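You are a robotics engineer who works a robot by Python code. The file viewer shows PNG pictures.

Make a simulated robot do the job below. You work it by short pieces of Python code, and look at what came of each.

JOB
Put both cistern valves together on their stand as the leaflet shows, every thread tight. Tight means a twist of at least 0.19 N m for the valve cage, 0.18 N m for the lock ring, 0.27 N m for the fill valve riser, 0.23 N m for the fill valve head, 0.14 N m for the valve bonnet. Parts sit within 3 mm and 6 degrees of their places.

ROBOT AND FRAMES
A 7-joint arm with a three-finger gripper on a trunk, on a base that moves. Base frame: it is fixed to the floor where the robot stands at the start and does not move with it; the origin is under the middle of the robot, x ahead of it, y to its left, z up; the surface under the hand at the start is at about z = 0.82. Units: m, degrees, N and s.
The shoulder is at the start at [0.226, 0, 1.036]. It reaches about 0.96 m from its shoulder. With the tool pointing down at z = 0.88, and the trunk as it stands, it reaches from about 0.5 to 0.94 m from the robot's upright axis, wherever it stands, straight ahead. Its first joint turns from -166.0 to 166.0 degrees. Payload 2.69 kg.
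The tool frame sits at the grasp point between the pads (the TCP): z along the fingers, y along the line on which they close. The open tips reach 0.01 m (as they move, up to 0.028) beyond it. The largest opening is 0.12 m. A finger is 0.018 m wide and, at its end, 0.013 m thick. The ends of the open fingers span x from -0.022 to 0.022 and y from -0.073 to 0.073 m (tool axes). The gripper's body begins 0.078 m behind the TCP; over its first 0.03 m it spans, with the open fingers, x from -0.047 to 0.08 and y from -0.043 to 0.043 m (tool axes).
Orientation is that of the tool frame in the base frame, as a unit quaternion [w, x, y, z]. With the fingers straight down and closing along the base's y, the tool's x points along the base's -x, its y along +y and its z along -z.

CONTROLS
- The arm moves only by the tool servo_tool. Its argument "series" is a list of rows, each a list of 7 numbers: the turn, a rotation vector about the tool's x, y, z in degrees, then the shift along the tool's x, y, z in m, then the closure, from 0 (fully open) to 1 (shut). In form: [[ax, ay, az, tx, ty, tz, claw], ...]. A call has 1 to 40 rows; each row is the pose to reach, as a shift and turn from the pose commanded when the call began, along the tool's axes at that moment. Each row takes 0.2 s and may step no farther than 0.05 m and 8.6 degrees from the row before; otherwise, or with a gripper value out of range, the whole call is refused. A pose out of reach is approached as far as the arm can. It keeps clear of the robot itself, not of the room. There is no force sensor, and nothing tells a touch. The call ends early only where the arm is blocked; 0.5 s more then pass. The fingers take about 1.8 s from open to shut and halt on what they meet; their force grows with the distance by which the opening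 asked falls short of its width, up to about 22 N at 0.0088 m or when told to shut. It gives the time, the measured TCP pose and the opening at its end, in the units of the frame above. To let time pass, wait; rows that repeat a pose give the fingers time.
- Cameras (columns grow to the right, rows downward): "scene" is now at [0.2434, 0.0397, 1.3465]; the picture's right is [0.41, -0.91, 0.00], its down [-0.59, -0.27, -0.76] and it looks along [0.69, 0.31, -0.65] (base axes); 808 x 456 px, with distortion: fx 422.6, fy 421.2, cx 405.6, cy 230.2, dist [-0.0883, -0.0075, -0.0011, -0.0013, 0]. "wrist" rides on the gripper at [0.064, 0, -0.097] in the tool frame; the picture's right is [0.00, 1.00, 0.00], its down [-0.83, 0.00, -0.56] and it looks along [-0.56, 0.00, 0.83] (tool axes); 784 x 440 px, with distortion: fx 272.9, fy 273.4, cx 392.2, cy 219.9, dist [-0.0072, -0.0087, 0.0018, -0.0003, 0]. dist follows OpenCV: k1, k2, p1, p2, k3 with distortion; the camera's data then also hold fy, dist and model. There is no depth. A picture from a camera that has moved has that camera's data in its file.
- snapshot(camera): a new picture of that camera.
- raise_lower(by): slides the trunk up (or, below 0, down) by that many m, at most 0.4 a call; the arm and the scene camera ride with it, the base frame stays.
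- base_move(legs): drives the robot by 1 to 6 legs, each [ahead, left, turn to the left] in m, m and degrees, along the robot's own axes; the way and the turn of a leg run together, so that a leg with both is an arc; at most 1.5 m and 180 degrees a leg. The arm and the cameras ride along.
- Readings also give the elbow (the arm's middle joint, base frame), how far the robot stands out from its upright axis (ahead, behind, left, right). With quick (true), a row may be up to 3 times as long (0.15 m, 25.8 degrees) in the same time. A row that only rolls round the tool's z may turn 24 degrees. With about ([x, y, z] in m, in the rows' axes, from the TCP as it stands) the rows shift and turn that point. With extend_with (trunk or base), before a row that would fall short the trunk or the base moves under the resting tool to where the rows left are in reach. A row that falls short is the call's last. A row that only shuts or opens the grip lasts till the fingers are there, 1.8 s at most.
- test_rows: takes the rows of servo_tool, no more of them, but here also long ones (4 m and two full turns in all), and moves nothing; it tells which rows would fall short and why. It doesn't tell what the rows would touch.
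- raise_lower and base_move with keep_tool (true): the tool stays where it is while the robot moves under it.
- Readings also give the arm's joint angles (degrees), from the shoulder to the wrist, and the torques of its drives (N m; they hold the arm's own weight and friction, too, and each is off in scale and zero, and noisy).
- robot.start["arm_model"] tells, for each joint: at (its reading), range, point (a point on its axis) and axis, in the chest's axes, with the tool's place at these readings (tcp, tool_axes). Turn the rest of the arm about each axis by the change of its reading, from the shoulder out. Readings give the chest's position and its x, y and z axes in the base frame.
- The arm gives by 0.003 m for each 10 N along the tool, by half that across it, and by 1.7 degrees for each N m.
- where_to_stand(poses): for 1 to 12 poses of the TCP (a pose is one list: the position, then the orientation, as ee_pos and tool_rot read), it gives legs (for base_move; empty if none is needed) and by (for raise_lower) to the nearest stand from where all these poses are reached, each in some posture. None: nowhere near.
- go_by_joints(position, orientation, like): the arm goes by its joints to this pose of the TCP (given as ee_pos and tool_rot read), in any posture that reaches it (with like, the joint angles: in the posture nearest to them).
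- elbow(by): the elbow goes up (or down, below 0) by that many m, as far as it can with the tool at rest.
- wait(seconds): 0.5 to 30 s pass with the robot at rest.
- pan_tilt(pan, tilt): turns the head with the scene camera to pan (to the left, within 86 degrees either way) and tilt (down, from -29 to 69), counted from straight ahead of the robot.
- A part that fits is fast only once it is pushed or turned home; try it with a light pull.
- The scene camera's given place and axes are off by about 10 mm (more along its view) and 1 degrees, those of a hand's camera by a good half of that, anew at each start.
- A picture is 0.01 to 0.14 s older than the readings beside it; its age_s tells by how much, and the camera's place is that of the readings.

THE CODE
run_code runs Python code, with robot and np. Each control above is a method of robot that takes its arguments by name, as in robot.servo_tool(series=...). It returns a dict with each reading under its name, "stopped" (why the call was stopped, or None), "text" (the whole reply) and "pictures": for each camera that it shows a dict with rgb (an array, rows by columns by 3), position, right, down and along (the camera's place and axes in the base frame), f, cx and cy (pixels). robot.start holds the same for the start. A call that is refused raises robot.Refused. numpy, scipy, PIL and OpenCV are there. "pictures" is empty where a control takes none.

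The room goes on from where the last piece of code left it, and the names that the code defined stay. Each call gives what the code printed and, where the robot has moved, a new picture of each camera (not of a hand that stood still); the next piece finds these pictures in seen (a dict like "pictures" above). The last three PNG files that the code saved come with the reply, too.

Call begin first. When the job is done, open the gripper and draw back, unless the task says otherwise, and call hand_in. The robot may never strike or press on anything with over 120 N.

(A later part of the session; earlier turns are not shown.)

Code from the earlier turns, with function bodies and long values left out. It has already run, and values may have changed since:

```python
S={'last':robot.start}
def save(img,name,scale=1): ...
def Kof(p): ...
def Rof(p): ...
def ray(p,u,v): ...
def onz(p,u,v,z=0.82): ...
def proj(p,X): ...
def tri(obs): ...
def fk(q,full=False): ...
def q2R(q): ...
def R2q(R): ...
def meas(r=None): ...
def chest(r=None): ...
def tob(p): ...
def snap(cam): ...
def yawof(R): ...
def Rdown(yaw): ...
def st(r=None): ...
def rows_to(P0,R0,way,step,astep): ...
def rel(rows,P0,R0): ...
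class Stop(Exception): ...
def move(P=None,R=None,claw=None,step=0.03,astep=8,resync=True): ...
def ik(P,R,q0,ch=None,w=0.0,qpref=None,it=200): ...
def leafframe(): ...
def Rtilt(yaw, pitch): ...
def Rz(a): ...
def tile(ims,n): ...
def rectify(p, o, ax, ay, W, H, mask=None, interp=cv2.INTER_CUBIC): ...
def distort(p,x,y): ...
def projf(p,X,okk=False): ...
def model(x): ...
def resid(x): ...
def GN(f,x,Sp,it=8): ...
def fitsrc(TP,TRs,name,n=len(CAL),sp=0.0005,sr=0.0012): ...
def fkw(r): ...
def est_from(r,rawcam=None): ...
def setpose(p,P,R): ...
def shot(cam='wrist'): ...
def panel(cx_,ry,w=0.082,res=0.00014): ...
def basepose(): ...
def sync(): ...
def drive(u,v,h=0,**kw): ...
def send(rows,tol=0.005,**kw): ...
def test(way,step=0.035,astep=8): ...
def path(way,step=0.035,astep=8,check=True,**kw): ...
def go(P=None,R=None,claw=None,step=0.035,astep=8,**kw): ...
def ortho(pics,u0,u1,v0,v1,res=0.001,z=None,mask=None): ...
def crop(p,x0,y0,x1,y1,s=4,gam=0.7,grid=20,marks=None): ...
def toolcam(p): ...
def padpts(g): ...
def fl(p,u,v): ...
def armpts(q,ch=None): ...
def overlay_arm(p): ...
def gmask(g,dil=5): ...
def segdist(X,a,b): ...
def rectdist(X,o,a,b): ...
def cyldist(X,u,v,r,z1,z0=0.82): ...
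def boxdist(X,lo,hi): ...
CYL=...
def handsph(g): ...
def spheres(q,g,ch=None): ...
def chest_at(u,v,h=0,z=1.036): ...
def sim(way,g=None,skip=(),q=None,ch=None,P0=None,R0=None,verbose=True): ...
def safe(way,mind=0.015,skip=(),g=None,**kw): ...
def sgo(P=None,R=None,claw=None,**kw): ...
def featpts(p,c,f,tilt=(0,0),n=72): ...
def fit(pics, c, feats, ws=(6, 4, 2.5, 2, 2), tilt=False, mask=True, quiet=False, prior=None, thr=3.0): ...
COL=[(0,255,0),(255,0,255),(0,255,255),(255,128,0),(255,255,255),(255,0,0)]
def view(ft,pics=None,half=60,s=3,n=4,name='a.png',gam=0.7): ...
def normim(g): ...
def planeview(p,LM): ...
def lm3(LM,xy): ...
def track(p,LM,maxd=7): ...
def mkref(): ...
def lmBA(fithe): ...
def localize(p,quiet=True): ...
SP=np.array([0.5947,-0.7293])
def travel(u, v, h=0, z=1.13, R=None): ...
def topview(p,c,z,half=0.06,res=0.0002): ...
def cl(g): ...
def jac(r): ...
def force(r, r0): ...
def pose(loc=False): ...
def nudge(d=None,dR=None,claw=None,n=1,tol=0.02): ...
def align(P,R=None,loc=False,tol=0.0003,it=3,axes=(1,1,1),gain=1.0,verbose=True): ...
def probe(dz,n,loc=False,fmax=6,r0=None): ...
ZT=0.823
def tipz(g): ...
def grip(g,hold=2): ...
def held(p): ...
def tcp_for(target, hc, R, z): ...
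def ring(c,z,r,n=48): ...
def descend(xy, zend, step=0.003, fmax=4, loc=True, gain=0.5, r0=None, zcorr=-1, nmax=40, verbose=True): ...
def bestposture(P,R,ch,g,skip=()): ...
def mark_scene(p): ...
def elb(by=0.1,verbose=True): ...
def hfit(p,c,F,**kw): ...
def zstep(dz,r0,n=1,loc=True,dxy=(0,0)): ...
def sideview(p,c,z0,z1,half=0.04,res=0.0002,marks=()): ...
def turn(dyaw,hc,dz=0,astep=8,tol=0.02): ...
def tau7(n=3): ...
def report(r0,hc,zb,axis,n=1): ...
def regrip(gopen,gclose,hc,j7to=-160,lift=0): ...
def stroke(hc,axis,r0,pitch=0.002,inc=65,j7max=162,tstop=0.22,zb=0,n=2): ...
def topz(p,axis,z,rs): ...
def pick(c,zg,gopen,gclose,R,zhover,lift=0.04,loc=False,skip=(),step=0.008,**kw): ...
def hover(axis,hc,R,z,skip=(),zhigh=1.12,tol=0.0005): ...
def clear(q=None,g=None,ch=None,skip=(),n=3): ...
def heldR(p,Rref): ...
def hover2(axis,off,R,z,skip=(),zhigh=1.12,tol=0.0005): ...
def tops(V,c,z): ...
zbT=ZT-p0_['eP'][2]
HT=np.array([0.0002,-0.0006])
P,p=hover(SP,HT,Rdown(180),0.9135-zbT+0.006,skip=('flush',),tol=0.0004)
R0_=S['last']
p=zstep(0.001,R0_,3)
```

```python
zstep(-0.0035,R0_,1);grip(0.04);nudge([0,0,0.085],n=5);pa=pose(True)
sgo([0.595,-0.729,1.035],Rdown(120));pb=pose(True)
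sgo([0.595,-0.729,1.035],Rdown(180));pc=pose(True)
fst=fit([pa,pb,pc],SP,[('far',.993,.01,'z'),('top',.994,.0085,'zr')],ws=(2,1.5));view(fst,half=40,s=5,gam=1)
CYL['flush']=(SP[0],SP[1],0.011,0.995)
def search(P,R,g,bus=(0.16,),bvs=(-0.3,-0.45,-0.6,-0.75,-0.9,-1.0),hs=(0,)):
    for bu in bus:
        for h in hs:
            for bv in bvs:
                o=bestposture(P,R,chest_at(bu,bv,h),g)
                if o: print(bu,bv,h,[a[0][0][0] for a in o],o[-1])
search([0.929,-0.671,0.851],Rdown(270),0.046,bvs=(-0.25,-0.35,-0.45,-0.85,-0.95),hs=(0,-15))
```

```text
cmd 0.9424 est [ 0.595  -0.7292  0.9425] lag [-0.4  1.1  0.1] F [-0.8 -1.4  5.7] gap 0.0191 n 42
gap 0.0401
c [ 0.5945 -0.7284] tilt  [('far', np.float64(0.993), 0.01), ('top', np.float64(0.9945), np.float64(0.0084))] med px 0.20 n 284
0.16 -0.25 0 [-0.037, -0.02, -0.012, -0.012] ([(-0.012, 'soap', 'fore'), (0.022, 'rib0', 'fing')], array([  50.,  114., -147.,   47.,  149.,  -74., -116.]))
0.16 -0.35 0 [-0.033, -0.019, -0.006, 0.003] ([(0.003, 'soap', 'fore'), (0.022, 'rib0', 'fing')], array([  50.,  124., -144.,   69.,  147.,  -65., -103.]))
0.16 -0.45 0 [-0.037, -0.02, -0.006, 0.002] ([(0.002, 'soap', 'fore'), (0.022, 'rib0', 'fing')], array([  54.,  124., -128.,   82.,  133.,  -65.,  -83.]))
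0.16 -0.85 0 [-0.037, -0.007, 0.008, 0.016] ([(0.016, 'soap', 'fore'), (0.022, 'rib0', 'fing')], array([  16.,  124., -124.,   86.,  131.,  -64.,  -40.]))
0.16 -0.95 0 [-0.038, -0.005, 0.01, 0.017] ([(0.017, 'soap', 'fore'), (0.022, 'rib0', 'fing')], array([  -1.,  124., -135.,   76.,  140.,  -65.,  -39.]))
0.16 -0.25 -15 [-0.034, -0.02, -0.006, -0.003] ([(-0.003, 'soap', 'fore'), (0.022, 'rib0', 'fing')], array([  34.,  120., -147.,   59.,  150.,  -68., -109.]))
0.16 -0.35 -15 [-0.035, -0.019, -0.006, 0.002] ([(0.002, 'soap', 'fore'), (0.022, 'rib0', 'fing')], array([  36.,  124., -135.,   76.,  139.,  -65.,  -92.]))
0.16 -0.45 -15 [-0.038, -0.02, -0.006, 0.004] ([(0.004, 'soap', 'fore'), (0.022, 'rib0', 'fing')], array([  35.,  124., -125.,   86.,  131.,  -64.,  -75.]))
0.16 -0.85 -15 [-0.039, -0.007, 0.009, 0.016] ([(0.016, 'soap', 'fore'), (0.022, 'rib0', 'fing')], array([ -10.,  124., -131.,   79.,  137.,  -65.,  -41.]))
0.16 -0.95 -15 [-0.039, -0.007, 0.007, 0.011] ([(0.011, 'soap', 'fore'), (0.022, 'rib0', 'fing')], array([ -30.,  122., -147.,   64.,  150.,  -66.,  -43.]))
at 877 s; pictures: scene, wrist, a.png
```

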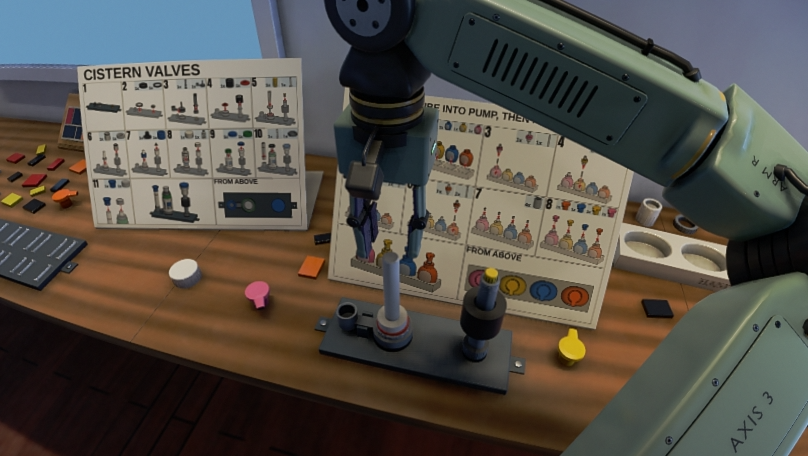

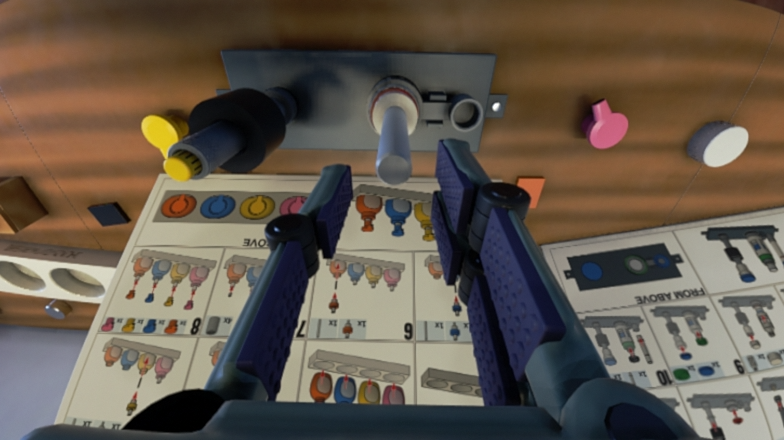

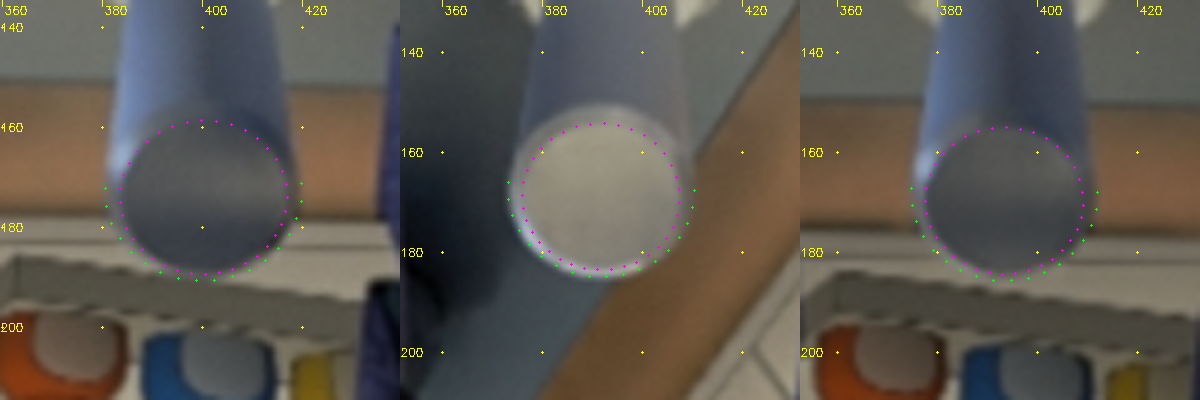

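```python
sgo([0.6,-0.729,1.14],Rdown(180));sgo([0.62,-0.74,1.14],Rdown(270),cl(0.048))
drive(0.155,-0.93)
r=robot.pan_tilt(pan=30,tilt=25);S['last']=r
sgo([0.932,-0.671,1.14],Rdown(270));V=[]
for P in ([0.932,-0.671,1.07],[0.932,-0.671,1.01],[0.932,-0.671,0.96],[0.932,-0.64,0.93],[0.932,-0.69,0.905],[0.93,-0.671,0.885]):
    sgo(P,Rdown(270));elb(0.1);V.append(shot())
V=V[2:]
X=onz(V[3],392,160,0.833);print(X)
save(np.hstack([crop(a,340,70,450,220,3,0.7) for a in V]),'a.png')
```

```text
t 883.3 P [ 0.7493 -0.8276  1.1394] yaw -90.1 zax [-0.003  0.001 -1.   ] gap 0.0476 stop None
   j [44.7, 114.7, -55.1, 101.2, 124.5, -115.3, -16.0] tau [0.67, 13.8, 8.51, -3.39, 0.38, 0.0, 0.05] base [ 0.15  -0.934] 1.4 elb [ 0.633 -1.124  1.2  ] trunk [-0.611, 0.002]
elbow z 1.2235 j [   8.  123. -100.   57.  122. -100.  -39.] dP [0.7 1.1 0.8] None [(0.042, 'wall', 'wrist'), (0.057, 'soap', 'fing')]
elbow z 1.2195 j [  10.  122. -106.   65.  126.  -91.  -37.] dP [1.9 1.2 2.1] None [(0.041, 'wall', 'wrist'), (0.061, 'soap', 'hand')]
elbow z 1.2175 j [  10.  122. -111.   71.  128.  -83.  -36.] dP [-1.7  0.5  0.8] None [(0.044, 'wall', 'wrist'), (0.055, 'soap', 'hand')]
elbow z 1.2196 j [   3.  124. -122.   68.  134.  -78.  -38.] dP [-0.3  1.8  1.4] None [(0.042, 'wall', 'wrist'), (0.061, 'rib0', 'fing')]
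elbow z 1.2158 j [  12.  122. -118.   77.  129.  -75.  -37.] dP [-1.7  1.9  2. ] None [(0.044, 'wall', 'wrist'), (0.045, 'rib0', 'fing')]
elbow z 1.2146 j [   7.  123. -125.   75.  134.  -71.  -38.] dP [1.  1.5 1.4] None [(0.037, 'rib0', 'fing'), (0.038, 'soap', 'fore')]
[ 0.9313 -0.6702  0.833 ]
at 897 s; pictures: scene, wrist, a.png
```

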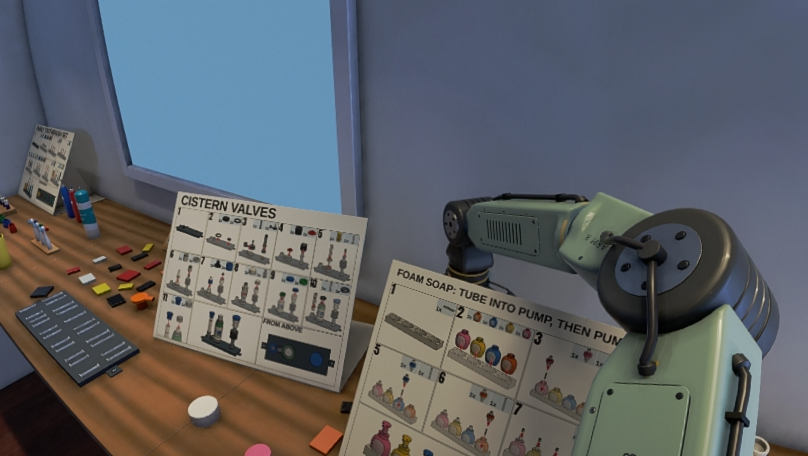

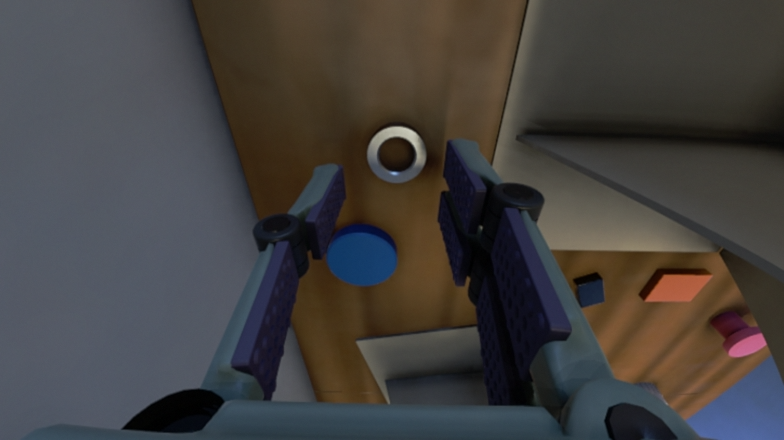

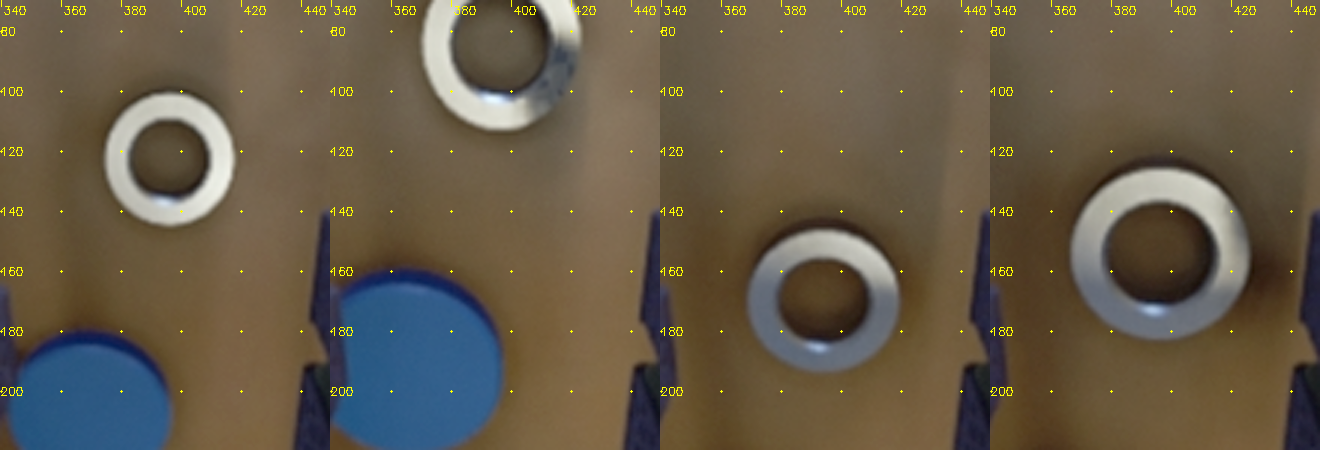

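```python
fw=fit(V,[0.929,-0.673],[('top',.832,.0175,'zr'),('near',.832,.0108,'r'),('near',ZT,.0175,'')],ws=(5,3,2,1.5));a1=view(fw,half=45,s=3.5,name=None)
fcap=fit(V,onz(V[3],362,260,.834)[:2],[('top',.834,.026,'zr'),('near',ZT,.026,'r')],ws=(5,3,2,1.5));a2=view(fcap,half=45,s=3.5,name=None);save(np.vstack([a1,a2]),'a.png')
c=fw['c'];hW=fw['F'][0][1]-ZT;zg=ZT+0.0035+0.025
p=pose();nudge(np.r_[c,0.868]-p['eP'],n=3);elb();p=pose()
nudge(np.r_[c,0.858]-p['eP'],n=3);elb()
p=descend(c+[0.0007,0],zg,0.0025,fmax=5,loc=False,gain=0.7);print(clear(n=2))
grip(0.024);p0_=pose();zbW=ZT-p0_['eP'][2]
nudge([0,0,0.02],n=4);p=pose();print(clear(n=2))
WF=[('top',zbW+hW,fw['F'][0][2],''),('near',zbW+hW,fw['F'][1][2],'')]
hw=hfit(p,[0,0],WF,ws=(4,2,1.5));view(hw,half=60,s=5,name='b.png')
```

```text
c [ 0.929  -0.6711] tilt  [('top', np.float64(0.829), np.float64(0.0174)), ('near', 0.832, np.float64(0.0119)), ('near', 0.823, 0.0175)] med px 0.36 n 528
c [ 0.9537 -0.5911] tilt  [('top', np.float64(0.8324), np.float64(0.0265)), ('near', 0.823, np.float64(0.0264))] med px 0.24 n 381
elbow z 1.214 j [   6.  124. -128.   76.  135.  -68.  -39.] dP [2.5 1.6 1.9] None [(0.026, 'soap', 'fore'), (0.03, 'rib0', 'fing')]
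elbow z 1.2095 j [   7.  122. -127.   77.  133.  -68.  -37.] dP [1.9 1.1 1.1] None [(0.018, 'soap', 'fore'), (0.024, 'rib0', 'fing')]
z 0.8535 xy err [-0.4 -0.2] lag [ 1.6  0.6 -0.3] F [ 0.4 -0.1 -1.7] n None
z 0.8529 xy err [-0.8 -1.2] lag [ 0.9 -0.5  1.1] F [ 0.3 -0.5 -0.7] n None
z 0.8519 xy err [0.2 0.7] lag [1.3 0.6 1.5] F [ 0.8 -0.  -1.8] n None
[(0.011, 'soap', 'fore'), (0.023, 'rib0', 'fing')]
gap 0.0333
[(0.018, 'soap', 'fore'), (0.037, 'rib0', 'fing')]
c [ 0.0008 -0.0009] tilt  [('top', np.float64(-0.0228), np.float64(0.0174)), ('near', np.float64(-0.0228), np.float64(0.0119))] med px 0.42 n 107
at 905 s; pictures: scene, wrist, a.png, b.png
```

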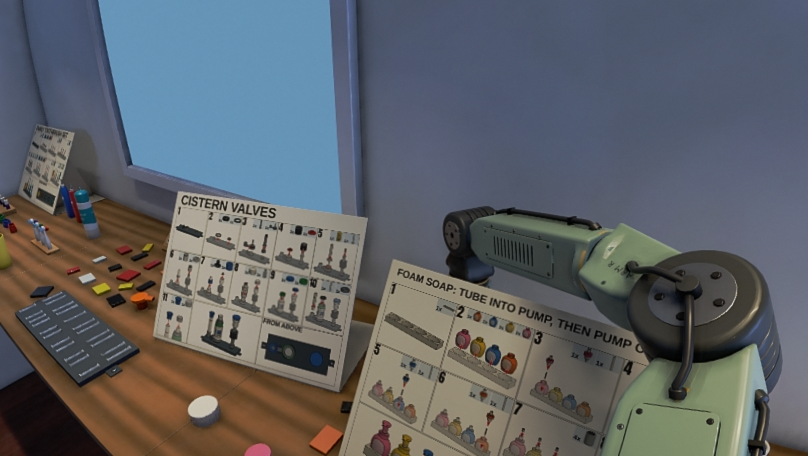

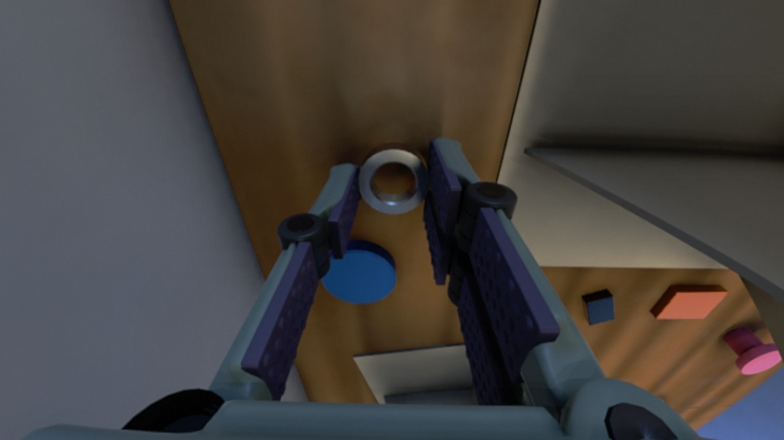

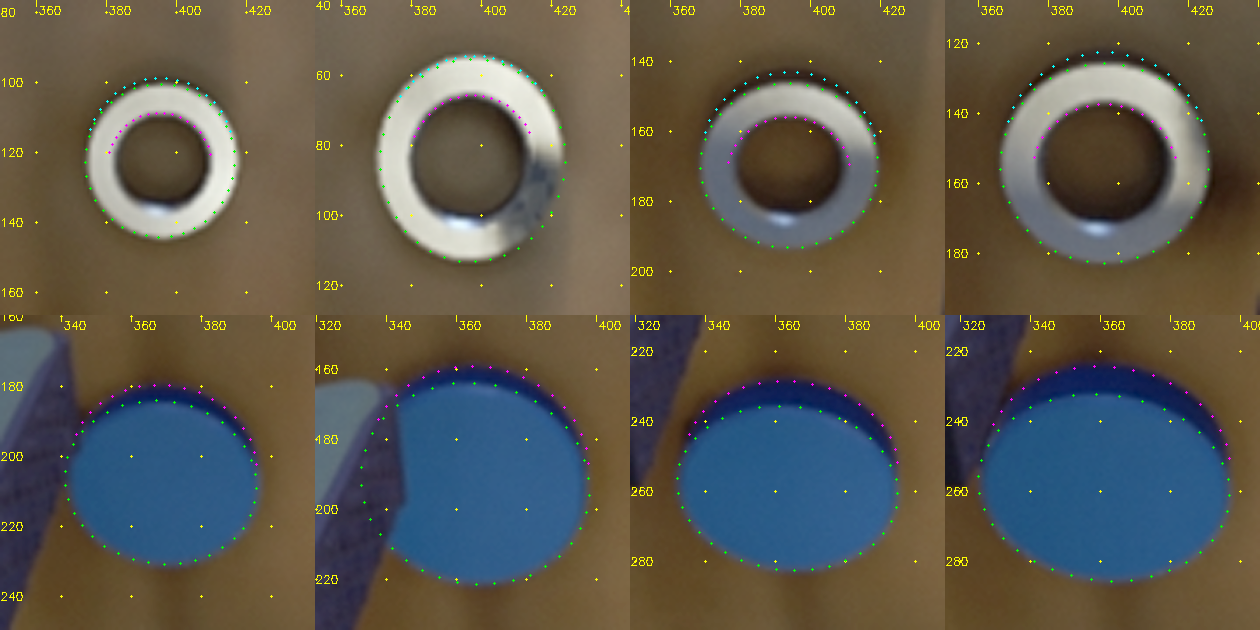

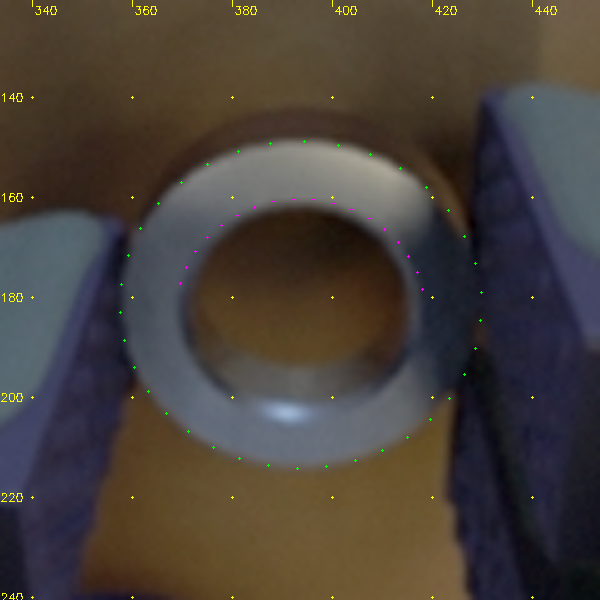

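```python
hw=hfit(p,[0,0],[('top',zbW+.008,.0169,'z'),('near',zbW,.0168,'')],ws=(2,1.5))
safe([([S['P'][0],S['P'][1],1.14],None,None)],mind=0.01)
sgo([0.74,-0.83,1.14],Rdown(180));drive(0.03,-0.85)
r=robot.pan_tilt(pan=12,tilt=40);S['last']=r
ST=np.array([0.5945,-0.7285]);HWt=np.array([0.0,-0.0007])
P,p=hover(ST,HWt,Rdown(180),0.9945-zbW+0.007,skip=('flush',),tol=0.0004);R0_=S['last']
save(crop(p,340,120,450,230,6,0.7,marks=[(projf(p,ring(ST,.9945,.0084)),COL[0])]),'a.png')
```

```text
c [-0.0005 -0.0005] tilt  [('top', np.float64(-0.0241), 0.0169), ('near', np.float64(-0.0288), 0.0168)] med px 0.27 n 91
t 911.2 P [ 0.6143 -0.7455  1.1417] yaw 180.0 zax [ 0.003  0.001 -1.   ] gap 0.0333 stop None
   j [50.4, 120.7, -57.6, 102.8, 129.4, -109.5, 70.1] tau [0.79, 12.69, 8.23, -3.92, 0.3, 0.07, 0.1] base [ 0.028 -0.848] 1.3 elb [ 0.474 -1.049  1.231] trunk [-0.612, 0.001]
  align err [-0.57  1.74 -0.18] 0.19 nloc 109
  align err [-0.31 -0.01  0.04] 0.35 nloc 108
  align err [-0.31 -0.16  0.38] 0.10 nloc 103
[(0.073, 'fill', 'fing'), (0.088, 'fillfloat', 'fing'), (0.11, 'rib0', 'fing')]
at 915 s; pictures: scene, wrist, a.png
```

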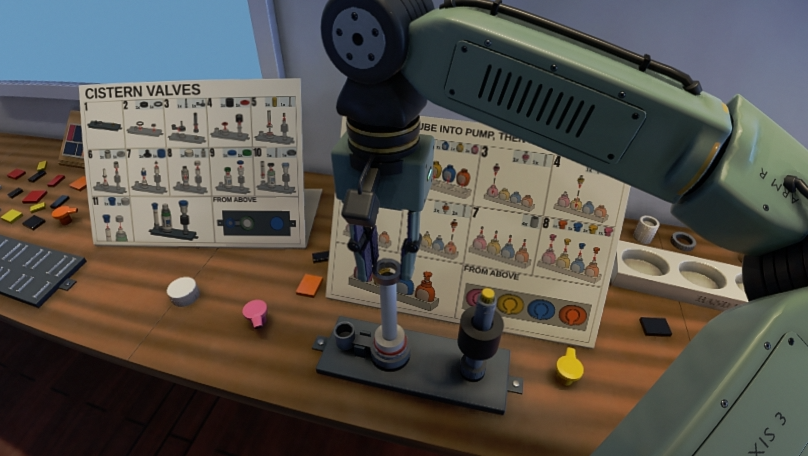

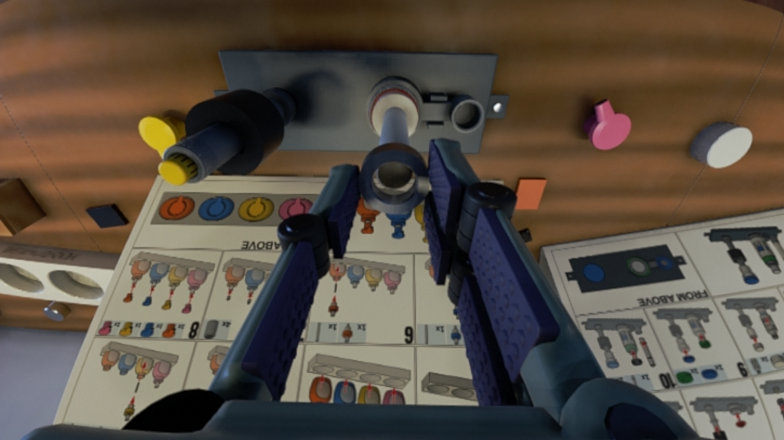

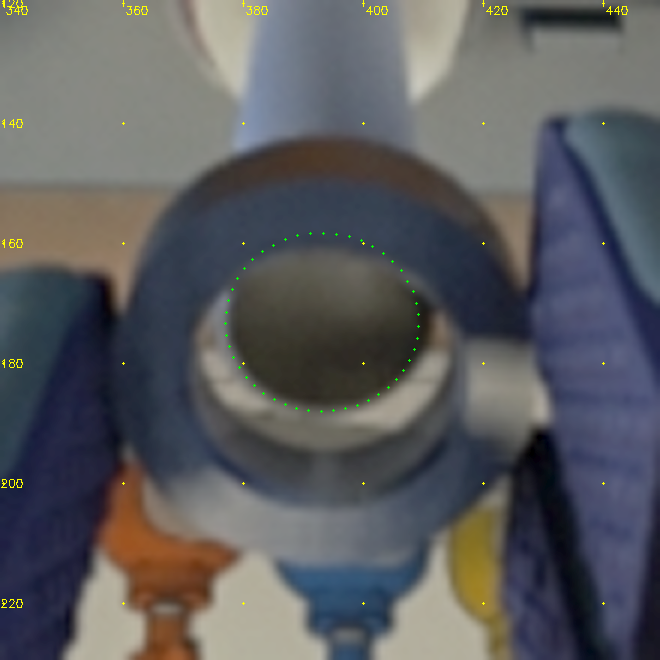

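```python
p=descend(P[:2],0.9945-zbW-0.012,0.002,fmax=3.5,gain=0.4)
if S['Fl'][-1][2]<3.5:
    P2=tcp_for((ST+SP)/2,HWt,Rdown(180),0)
    p=descend(P2[:2],0.9195,0.008,fmax=5,gain=0.4,r0=R0_);print('ring bottom',p['eP'][2]+zbW,clear(skip=('flush',)))
```

```text
z 1.0278 xy err [0.4 0.1] lag [ 1.1 -1.1 -0.4] F [0.1 0.1 1.4] n 104
z 1.0261 xy err [-0.7 -0.1] lag [ 0.2 -1.2 -0.1] F [0.  0.4 0.2] n 104
z 1.0243 xy err [-0. -0.] lag [ 0.6 -1.2  0.2] F [0.2 0.1 0.1] n 109
z 1.0220 xy err [-0. -0.] lag [ 0.6 -1.2 -0.1] F [ 0.4  0.2 -0. ] n 107
z 1.0202 xy err [0.2 0.2] lag [ 0.8 -1.   0. ] F [0.5 0.3 0.6] n 104
z 1.0184 xy err [0.1 0.2] lag [ 0.8 -0.9  0.3] F [0.4 0.2 0.7] n 104
z 1.0167 xy err [0.1 0.2] lag [ 0.8 -0.8  0.6] F [0.1 0.  0.1] n 106
z 1.0144 xy err [0.2 0.2] lag [ 0.9 -0.7  0.2] F [0.3 0.  0.1] n 103
z 1.0124 xy err [0.2 0.2] lag [ 1.  -0.7  0.2] F [0.3 0.  0.3] n 102
z 1.0110 xy err [-0.9 -0. ] lag [ 0.  -0.8 -0.1] F [0.5 0.1 0.4] n 102
z 1.0035 xy err [ 0.1 -0.7] lag [ 0.7 -1.7  0.4] F [ 0.8  0.6 -0.9] n 102
z 0.9956 xy err [ 0.  -0.5] lag [ 0.7 -1.8  0.5] F [0.1 0.  1.5] n 95
z 0.9867 xy err [ 0.  -0.7] lag [ 0.7 -2.2 -0.3] F [ 0.8 -0.  -0.4] n 89
z 0.9798 xy err [-0.1  1. ] lag [ 0.6 -0.7  0.7] F [ 1.  -0.2  0.1] n 80
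z 0.9714 xy err [-0.4  0.6] lag [ 0.2 -0.7  0.3] F [ 1.  -0.2 -0.2] n 63
z 0.9637 xy err [-0.8 -0.5] lag [-0.3 -1.7  0.6] F [3.6 0.9 0.3] n 52
z 0.9551 xy err [-0.4  0.2] lag [-0.3 -1.1  0. ] F [ 2.9 -0.1 -0.9] n 49
z 0.9482 xy err [-0.6 -0.1] lag [-0.6 -1.4  1.1] F [ 4.6 -0.5  0.7] n 45
z 0.9392 xy err [0.  0.4] lag [-0.2 -0.9  0.1] F [ 3.6 -0.8 -1.5] n 38
z 0.9325 xy err [0.5 0.4] lag [ 0.3 -0.7  1.5] F [ 2.3 -0.7  0.5] n 27
z 0.9249 xy err [ 0.2 -0. ] lag [ 0.2 -1.   1.9] F [ 3.2  0.4 -0.6] n 19
z 0.9198 xy err [0.2 0.1] lag [ 0.3 -0.9  2.2] F [ 4.1 -1.6  2.2] n 15
ring bottom 0.8910486676138681 [(0.048, 'fillfloat', 'fing'), (0.055, 'stand', 'fing'), (0.058, 'fill', 'hand')]
at 928 s; pictures: scene, wrist
```

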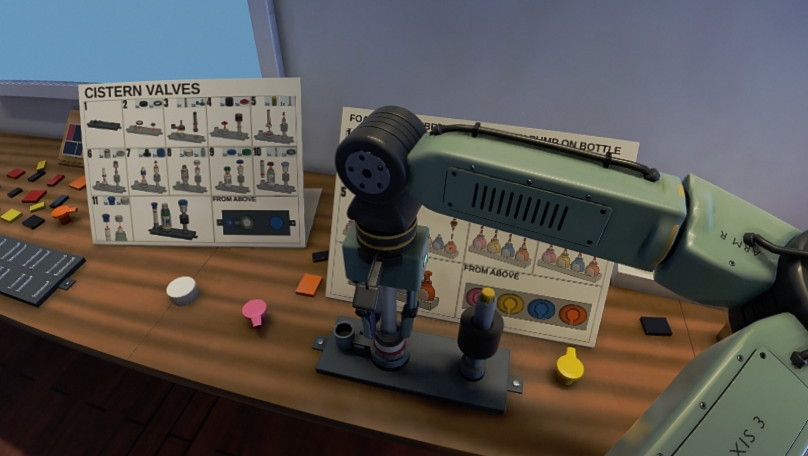

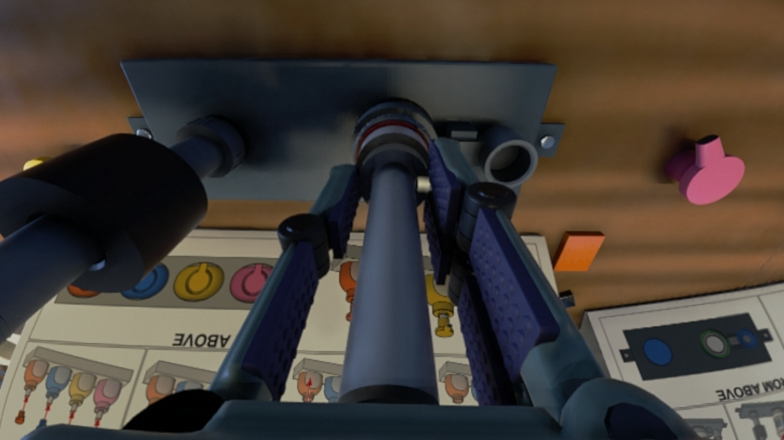

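```python
p=zstep(-0.001,S['last'],3);grip(0.05);pa=pose(True);nudge([0,0,0.115],n=6);pb=pose(True)
sgo([0.58,-0.64,1.03],Rdown(110),cl(0.08));sgo([0.585,-0.635,0.97],Rdown(110),mind=0.02);pc=pose(True);print(pc['nloc'])
save(np.hstack([crop(pa,330,80,460,210,4,0.6),crop(pb,350,60,440,150,520/90,0.6)[:520,:520]]),'a.png')
save(sideview(pc,SP,0.82,1.0),'b.png')
```

```text
cmd 0.9166 est [ 0.5946 -0.7293  0.9183] lag [ 0.1 -0.6  1.7] F [ 0.6 -0.6 -0. ] gap 0.0333 n 13
cmd 0.9156 est [ 0.5948 -0.7293  0.9177] lag [ 0.3 -0.7  2.1] F [ 0.6 -0.9  0. ] gap 0.0333 n 14
cmd 0.9146 est [ 0.5947 -0.7296  0.9158] lag [ 0.2 -1.   1.2] F [ 0.6  0.5 -1. ] gap 0.0333 n 12
gap 0.05
UNSAFE [(0.012, 'flush', 'fing'), (0.075, 'fill', 'fing'), (0.089, 'fillfloat', 'fing')] [ 39. 124. -72. 115. 128. -90. 153.] 1.11470206448735e-06
Traceback (most recent call last):
  File "code99", line 3, in <module>
    sgo([0.58,-0.64,1.03],Rdown(110),cl(0.08));sgo([0.585,-0.635,0.97],Rdown(110),mind=0.02);pc=pose(True);print(pc['nloc'])
    ~~~^^^^^^^^^^^^^^^^^^^^^^^^^^^^^^^^^^^^^^^
  File "code27", line 6, in sgo
    def sgo(P=None,R=None,claw=None,**kw): return safe([(P,R,claw)],**kw)
                                                  ~~~~^^^^^^^^^^^^^^^^^^^
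  File "code27", line 4, in safe
    if w[0][0]<mind or e>0.004: print('UNSAFE',w,q.round(0),e);raise Stop('unsafe')
                                                               ^^^^^^^^^^^^^^^^^^^^
Stop: unsafe
at 932 s; pictures: scene, wrist
```

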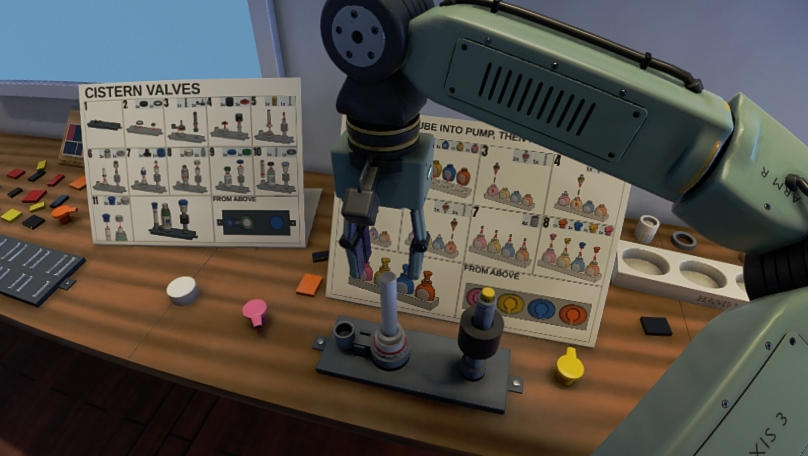

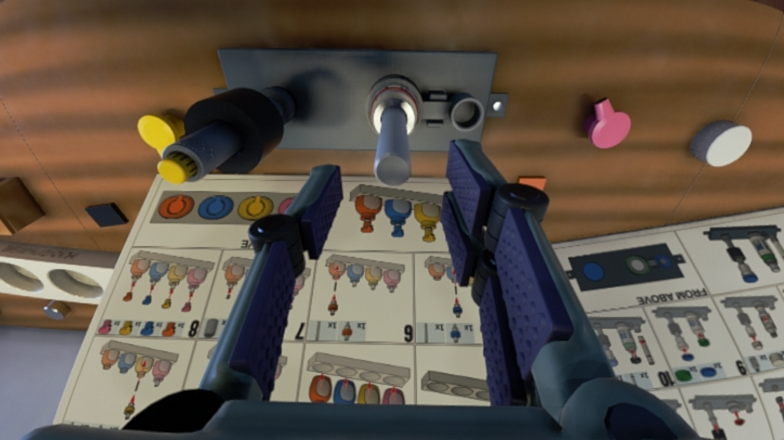

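```python
sgo([0.595,-0.729,1.06],Rdown(180),mind=0.005);sgo([0.585,-0.635,1.06],Rdown(110),cl(0.08));sgo([0.585,-0.635,0.95],Rdown(110),mind=0.02);pc=pose(True);print(pc['nloc'])
fr_=fit([pc],SP,[('near',.891,.0169,'z'),('near',.8715,.0194,'z'),('near',.882,.0194,'z')],ws=(2,1.5),prior=lambda x:(x[:2]-SP)*3e3)
save(np.hstack([view(fr_,half=60,s=7.5,name=None),sideview(pc,SP,0.82,1.0)[:900]]),'b.png')
```

```text
34
c [ 0.5934 -0.7244] tilt  [('near', np.float64(0.8964), 0.0169), ('near', np.float64(0.8739), 0.0194), ('near', np.float64(0.8865), 0.0194)] med px 0.12 n 108
at 936 s; pictures: scene, wrist, b.png
```

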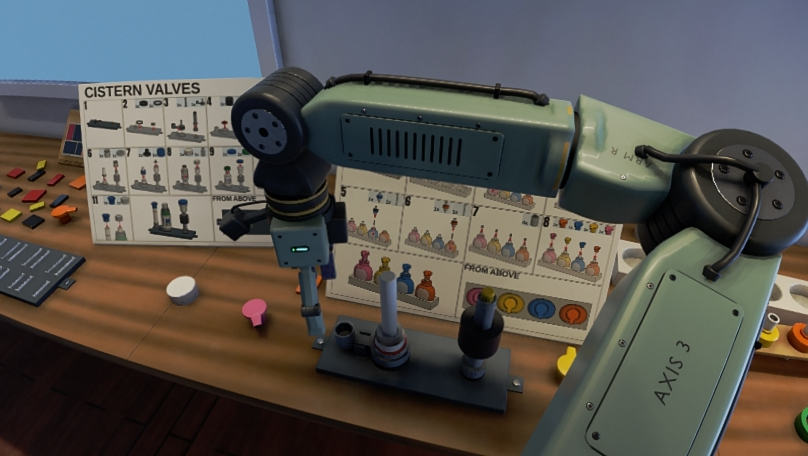

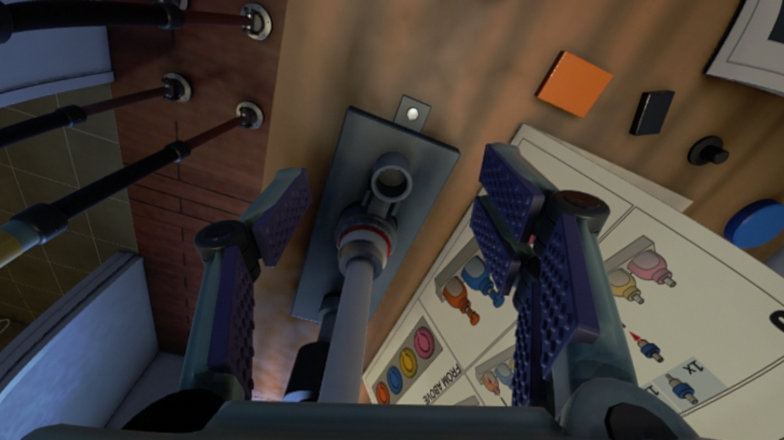

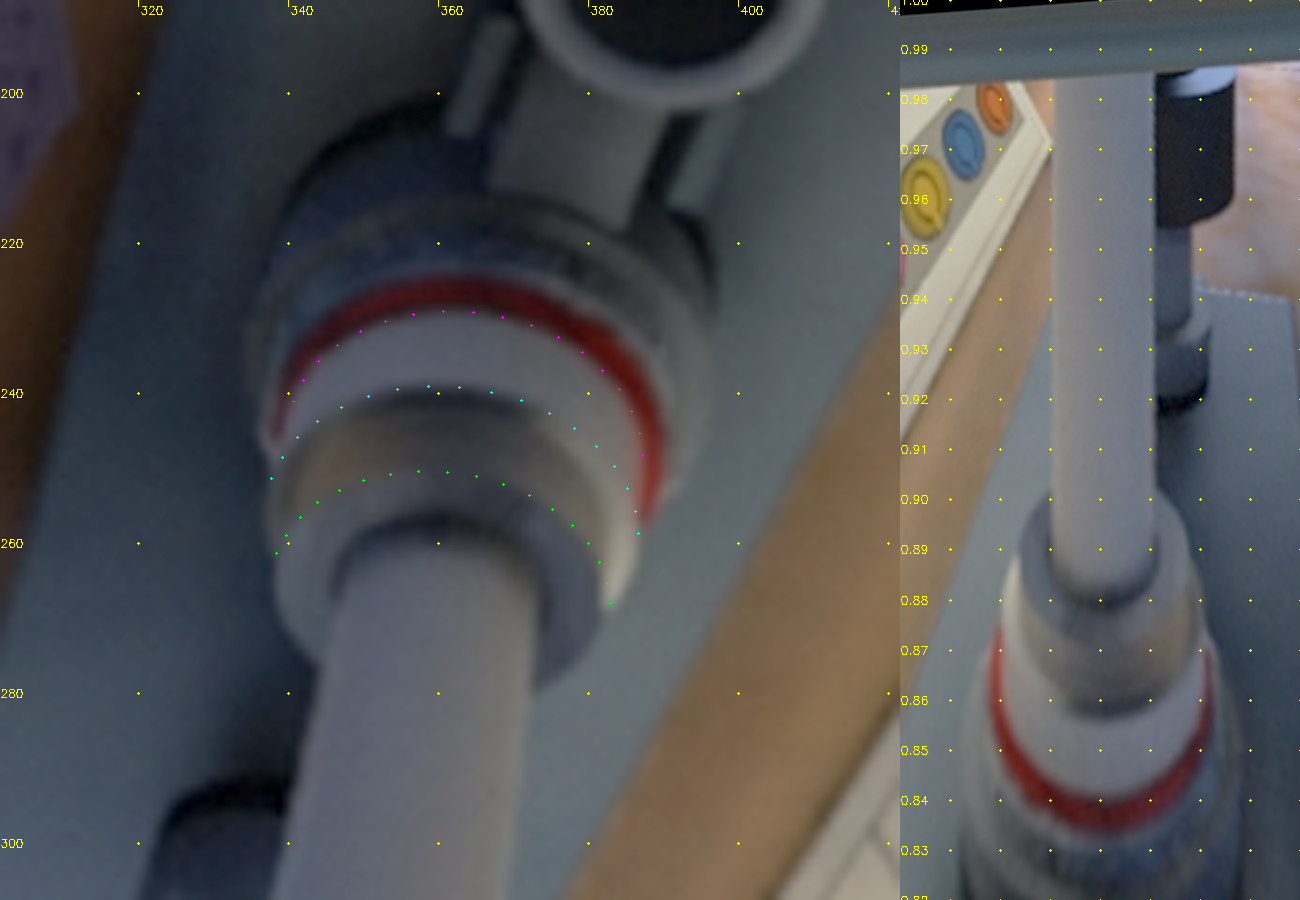

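```python
sgo([0.585,-0.635,1.13],Rdown(180),cl(0.06));travel(0.14,-1.22,R=Rdown(180))
r=robot.pan_tilt(pan=8,tilt=35);S['last']=r
V=[]
for P,y,pt in (([0.93,-1.14,1.03],180,8),([0.955,-1.14,0.93],180,12),([0.945,-1.15,0.92],230,6),([0.945,-1.18,0.92],140,6)):
    sgo(P,Rtilt(y,pt),cl(0.06));V.append(pose());print(clear())
st()
save(np.hstack([crop(a,320,90,500,260,2.2,0.7) for a in V]),'a.png')
```

```text
t 943.2 P [ 0.7135 -1.0889  1.1299] yaw -179.8 zax [ 0.001  0.002 -1.   ] gap 0.0596 stop None
   j [43.7, 112.7, -53.5, 105.2, 125.0, -115.3, 78.8] tau [0.34, 14.13, 8.36, -3.24, 0.34, -0.03, 0.09] base [ 0.139 -1.203] 1.9 elb [ 0.625 -1.397  1.193] trunk [-0.612, 0.002]
[(0.057, 'wall', 'hand'), (0.073, 'pipe', 'fing'), (0.104, 'soap', 'fing')]
[(0.038, 'head', 'fing'), (0.038, 'wall', 'hand'), (0.055, 'pipe', 'fing')]
[(0.027, 'head', 'fing'), (0.038, 'wall', 'fing'), (0.043, 'wash', 'fing')]
[(0.022, 'head', 'fing'), (0.03, 'wall', 'fing'), (0.045, 'wash', 'fing')]
t 952.5 P [ 0.9451 -1.1801  0.9177] yaw 140.1 zax [ 0.074 -0.068 -0.995] gap 0.0596 stop None
   j [41.8, 99.5, -82.6, 85.9, 93.2, -97.8, 86.3] tau [0.35, 20.01, 10.99, -0.84, 0.21, -0.02, 0.02] base [ 0.139 -1.203] 1.9 elb [ 0.657 -1.4    1.099] trunk [-0.612, 0.002]
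at 953 s; pictures: scene, wrist, a.png
```

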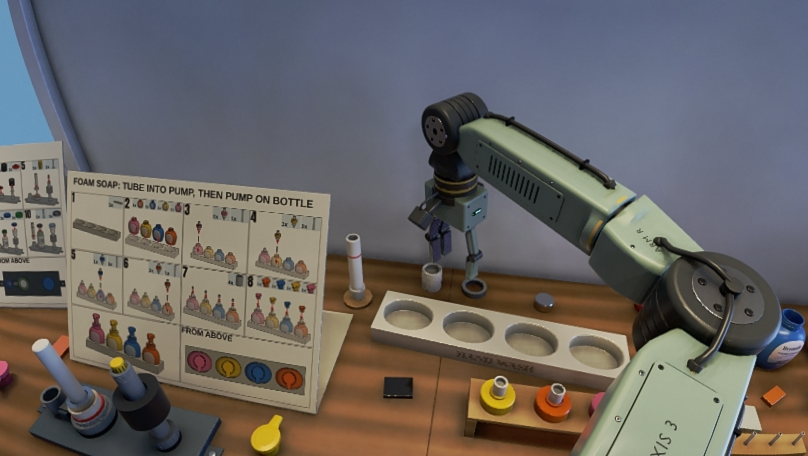

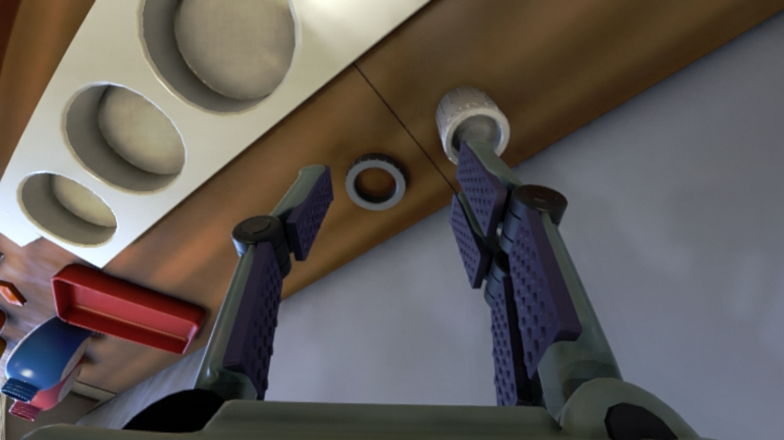

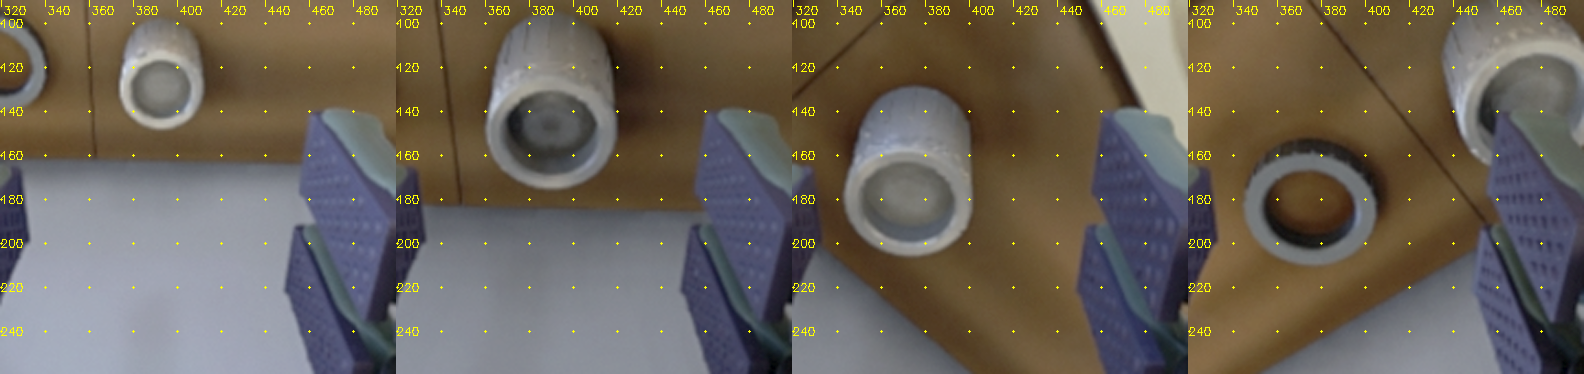

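```python
X=tri([(V[0],393,129.5),(V[1],390.5,150),(V[2],372,181),(V[3],478,137)]);print(X);X=X[0]
fh=fit(V,X[:2],[('far',X[2],.018,'zr'),('top',X[2],.0135,'zr'),('near',ZT,.0185,'r')],ws=(2,1.5,1.5));a1=view(fh,half=50,s=3.5,name=None,gam=1)
fl_=fit(V,onz(V[3],375,184,.834)[:2],[('top',.834,.0225,'zr'),('near',.834,.0155,'r'),('near',ZT,.0225,'r')],ws=(4,2,1.5));a2=view(fl_,half=50,s=3.5,name=None);save(np.vstack([a1,a2]),'a.png')
```

```text
(array([ 0.9681, -1.1397,  0.8592]), [array([0.5, 1. ]), array([ 0.1, -0.3]), array([-0.1,  0.5]), array([-2.2, -0.8])])
c [ 0.9671 -1.1403] tilt  [('far', np.float64(0.8625), np.float64(0.0181)), ('top', np.float64(0.8621), np.float64(0.0134)), ('near', 0.823, np.float64(0.0182))] med px 0.26 n 532
c [ 0.9681 -1.2188] tilt  [('top', np.float64(0.8334), np.float64(0.0226)), ('near', 0.834, np.float64(0.0165)), ('near', 0.823, np.float64(0.0227))] med px 0.31 n 565
at 953 s; pictures: a.png
```

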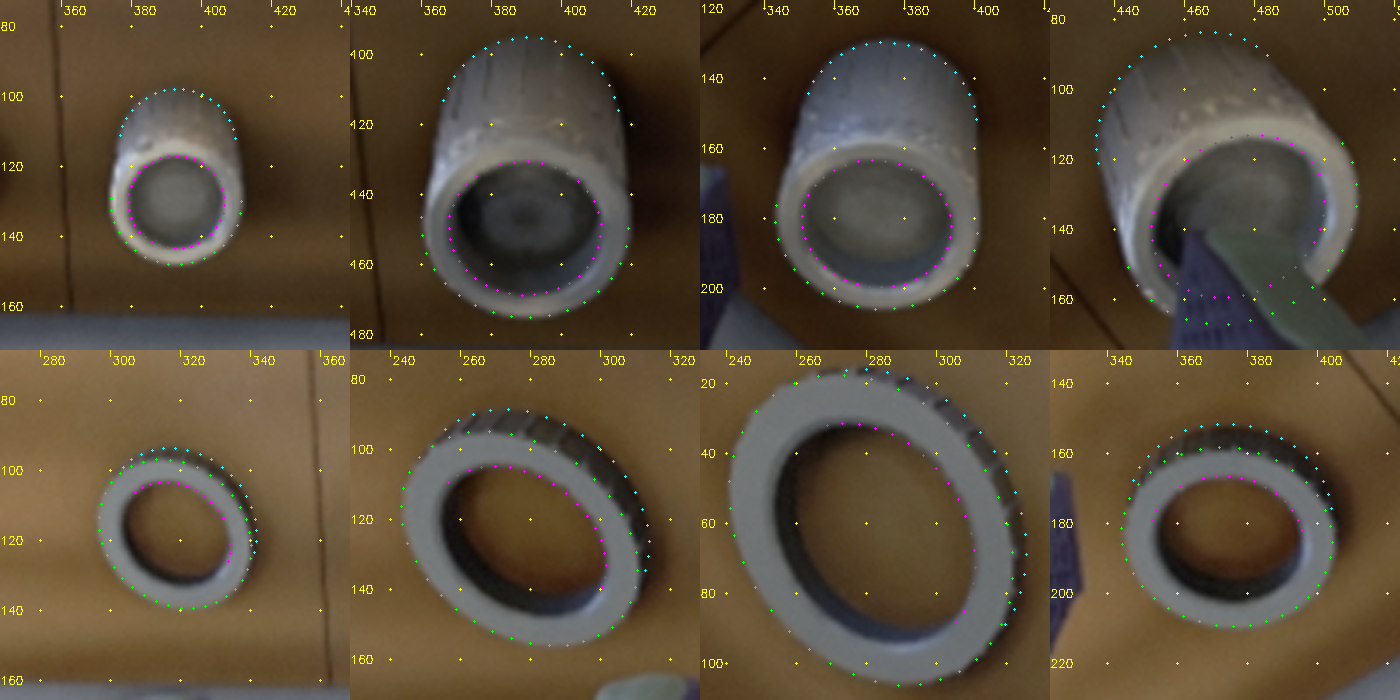

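```python
LOCK=fl_['c'].copy();c=fh['c'];Rs=Rtilt(180,4.5);Pg=np.r_[c-[0,0.0006],0.834]-0.025*Rs[:,2]
sgo([0.945,-1.16,0.93],Rs,cl(0.05));sgo([Pg[0],Pg[1],0.905],Rs,mind=0.008,skip=('head',));del CYL['head']
p=descend(Pg[:2],Pg[2],0.008,fmax=5,loc=False,gain=0.7);print(clear())
grip(0.026);p0_=pose();Rref=p0_['eR'];zb=ZT-p0_['eP'][2]
nudge([-0.002,0,0.012],n=3);nudge([-0.01,0,0.04],n=3);p=pose()
HF_=[('top',zb+.0392,.0134,''),('far',zb+.0395,.0181,''),('near',zb,.0182,'')];S['ztilt']=zb+.02
hs=fit([heldR(p,Rref)],c-p0_['eP'][:2],HF_,ws=(4,2,1.5),tilt=True);view(hs,half=80,s=4,gam=1)
```

```text
z 0.8947 xy err [-0.4 -0.4] lag [-1.4  0.6 -2.3] F [ 0.4 -0.  -1.2] n None
z 0.8872 xy err [-1.   0.7] lag [-2.2  1.4 -1.8] F [ 0.1  0.2 -0.8] n None
z 0.8792 xy err [-0.7 -0.1] lag [-2.7  1.1 -1.8] F [ 0.3 -0.3 -0.6] n None
z 0.8719 xy err [0.3 0.3] lag [-2.2  1.4 -1.1] F [ 0.3 -0.2 -1.4] n None
z 0.8638 xy err [ 0.4 -1.8] lag [-1.9 -0.4 -1.2] F [ 0.5 -0.  -1.7] n None
z 0.8594 xy err [-0.1 -0.5] lag [-2.1 -0.1 -0.8] F [ 0.3 -0.2 -1.6] n None
z 0.8577 xy err [ 0.3 -0.7] lag [-1.8 -0.7 -2. ] F [ 0.3 -0.2 -1. ] n None
[(0.015, 'wall', 'hand'), (0.034, 'wash', 'fing'), (0.067, 'pipe', 'fing')]
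gap 0.0354
c [0.0012 0.001 ] tilt [0.4 0.2] [('top', np.float64(0.0046), 0.0134), ('far', np.float64(0.0049), 0.0181), ('near', np.float64(-0.0346), 0.0182)] med px 0.31 n 123
at 963 s; pictures: scene, wrist, a.png
```

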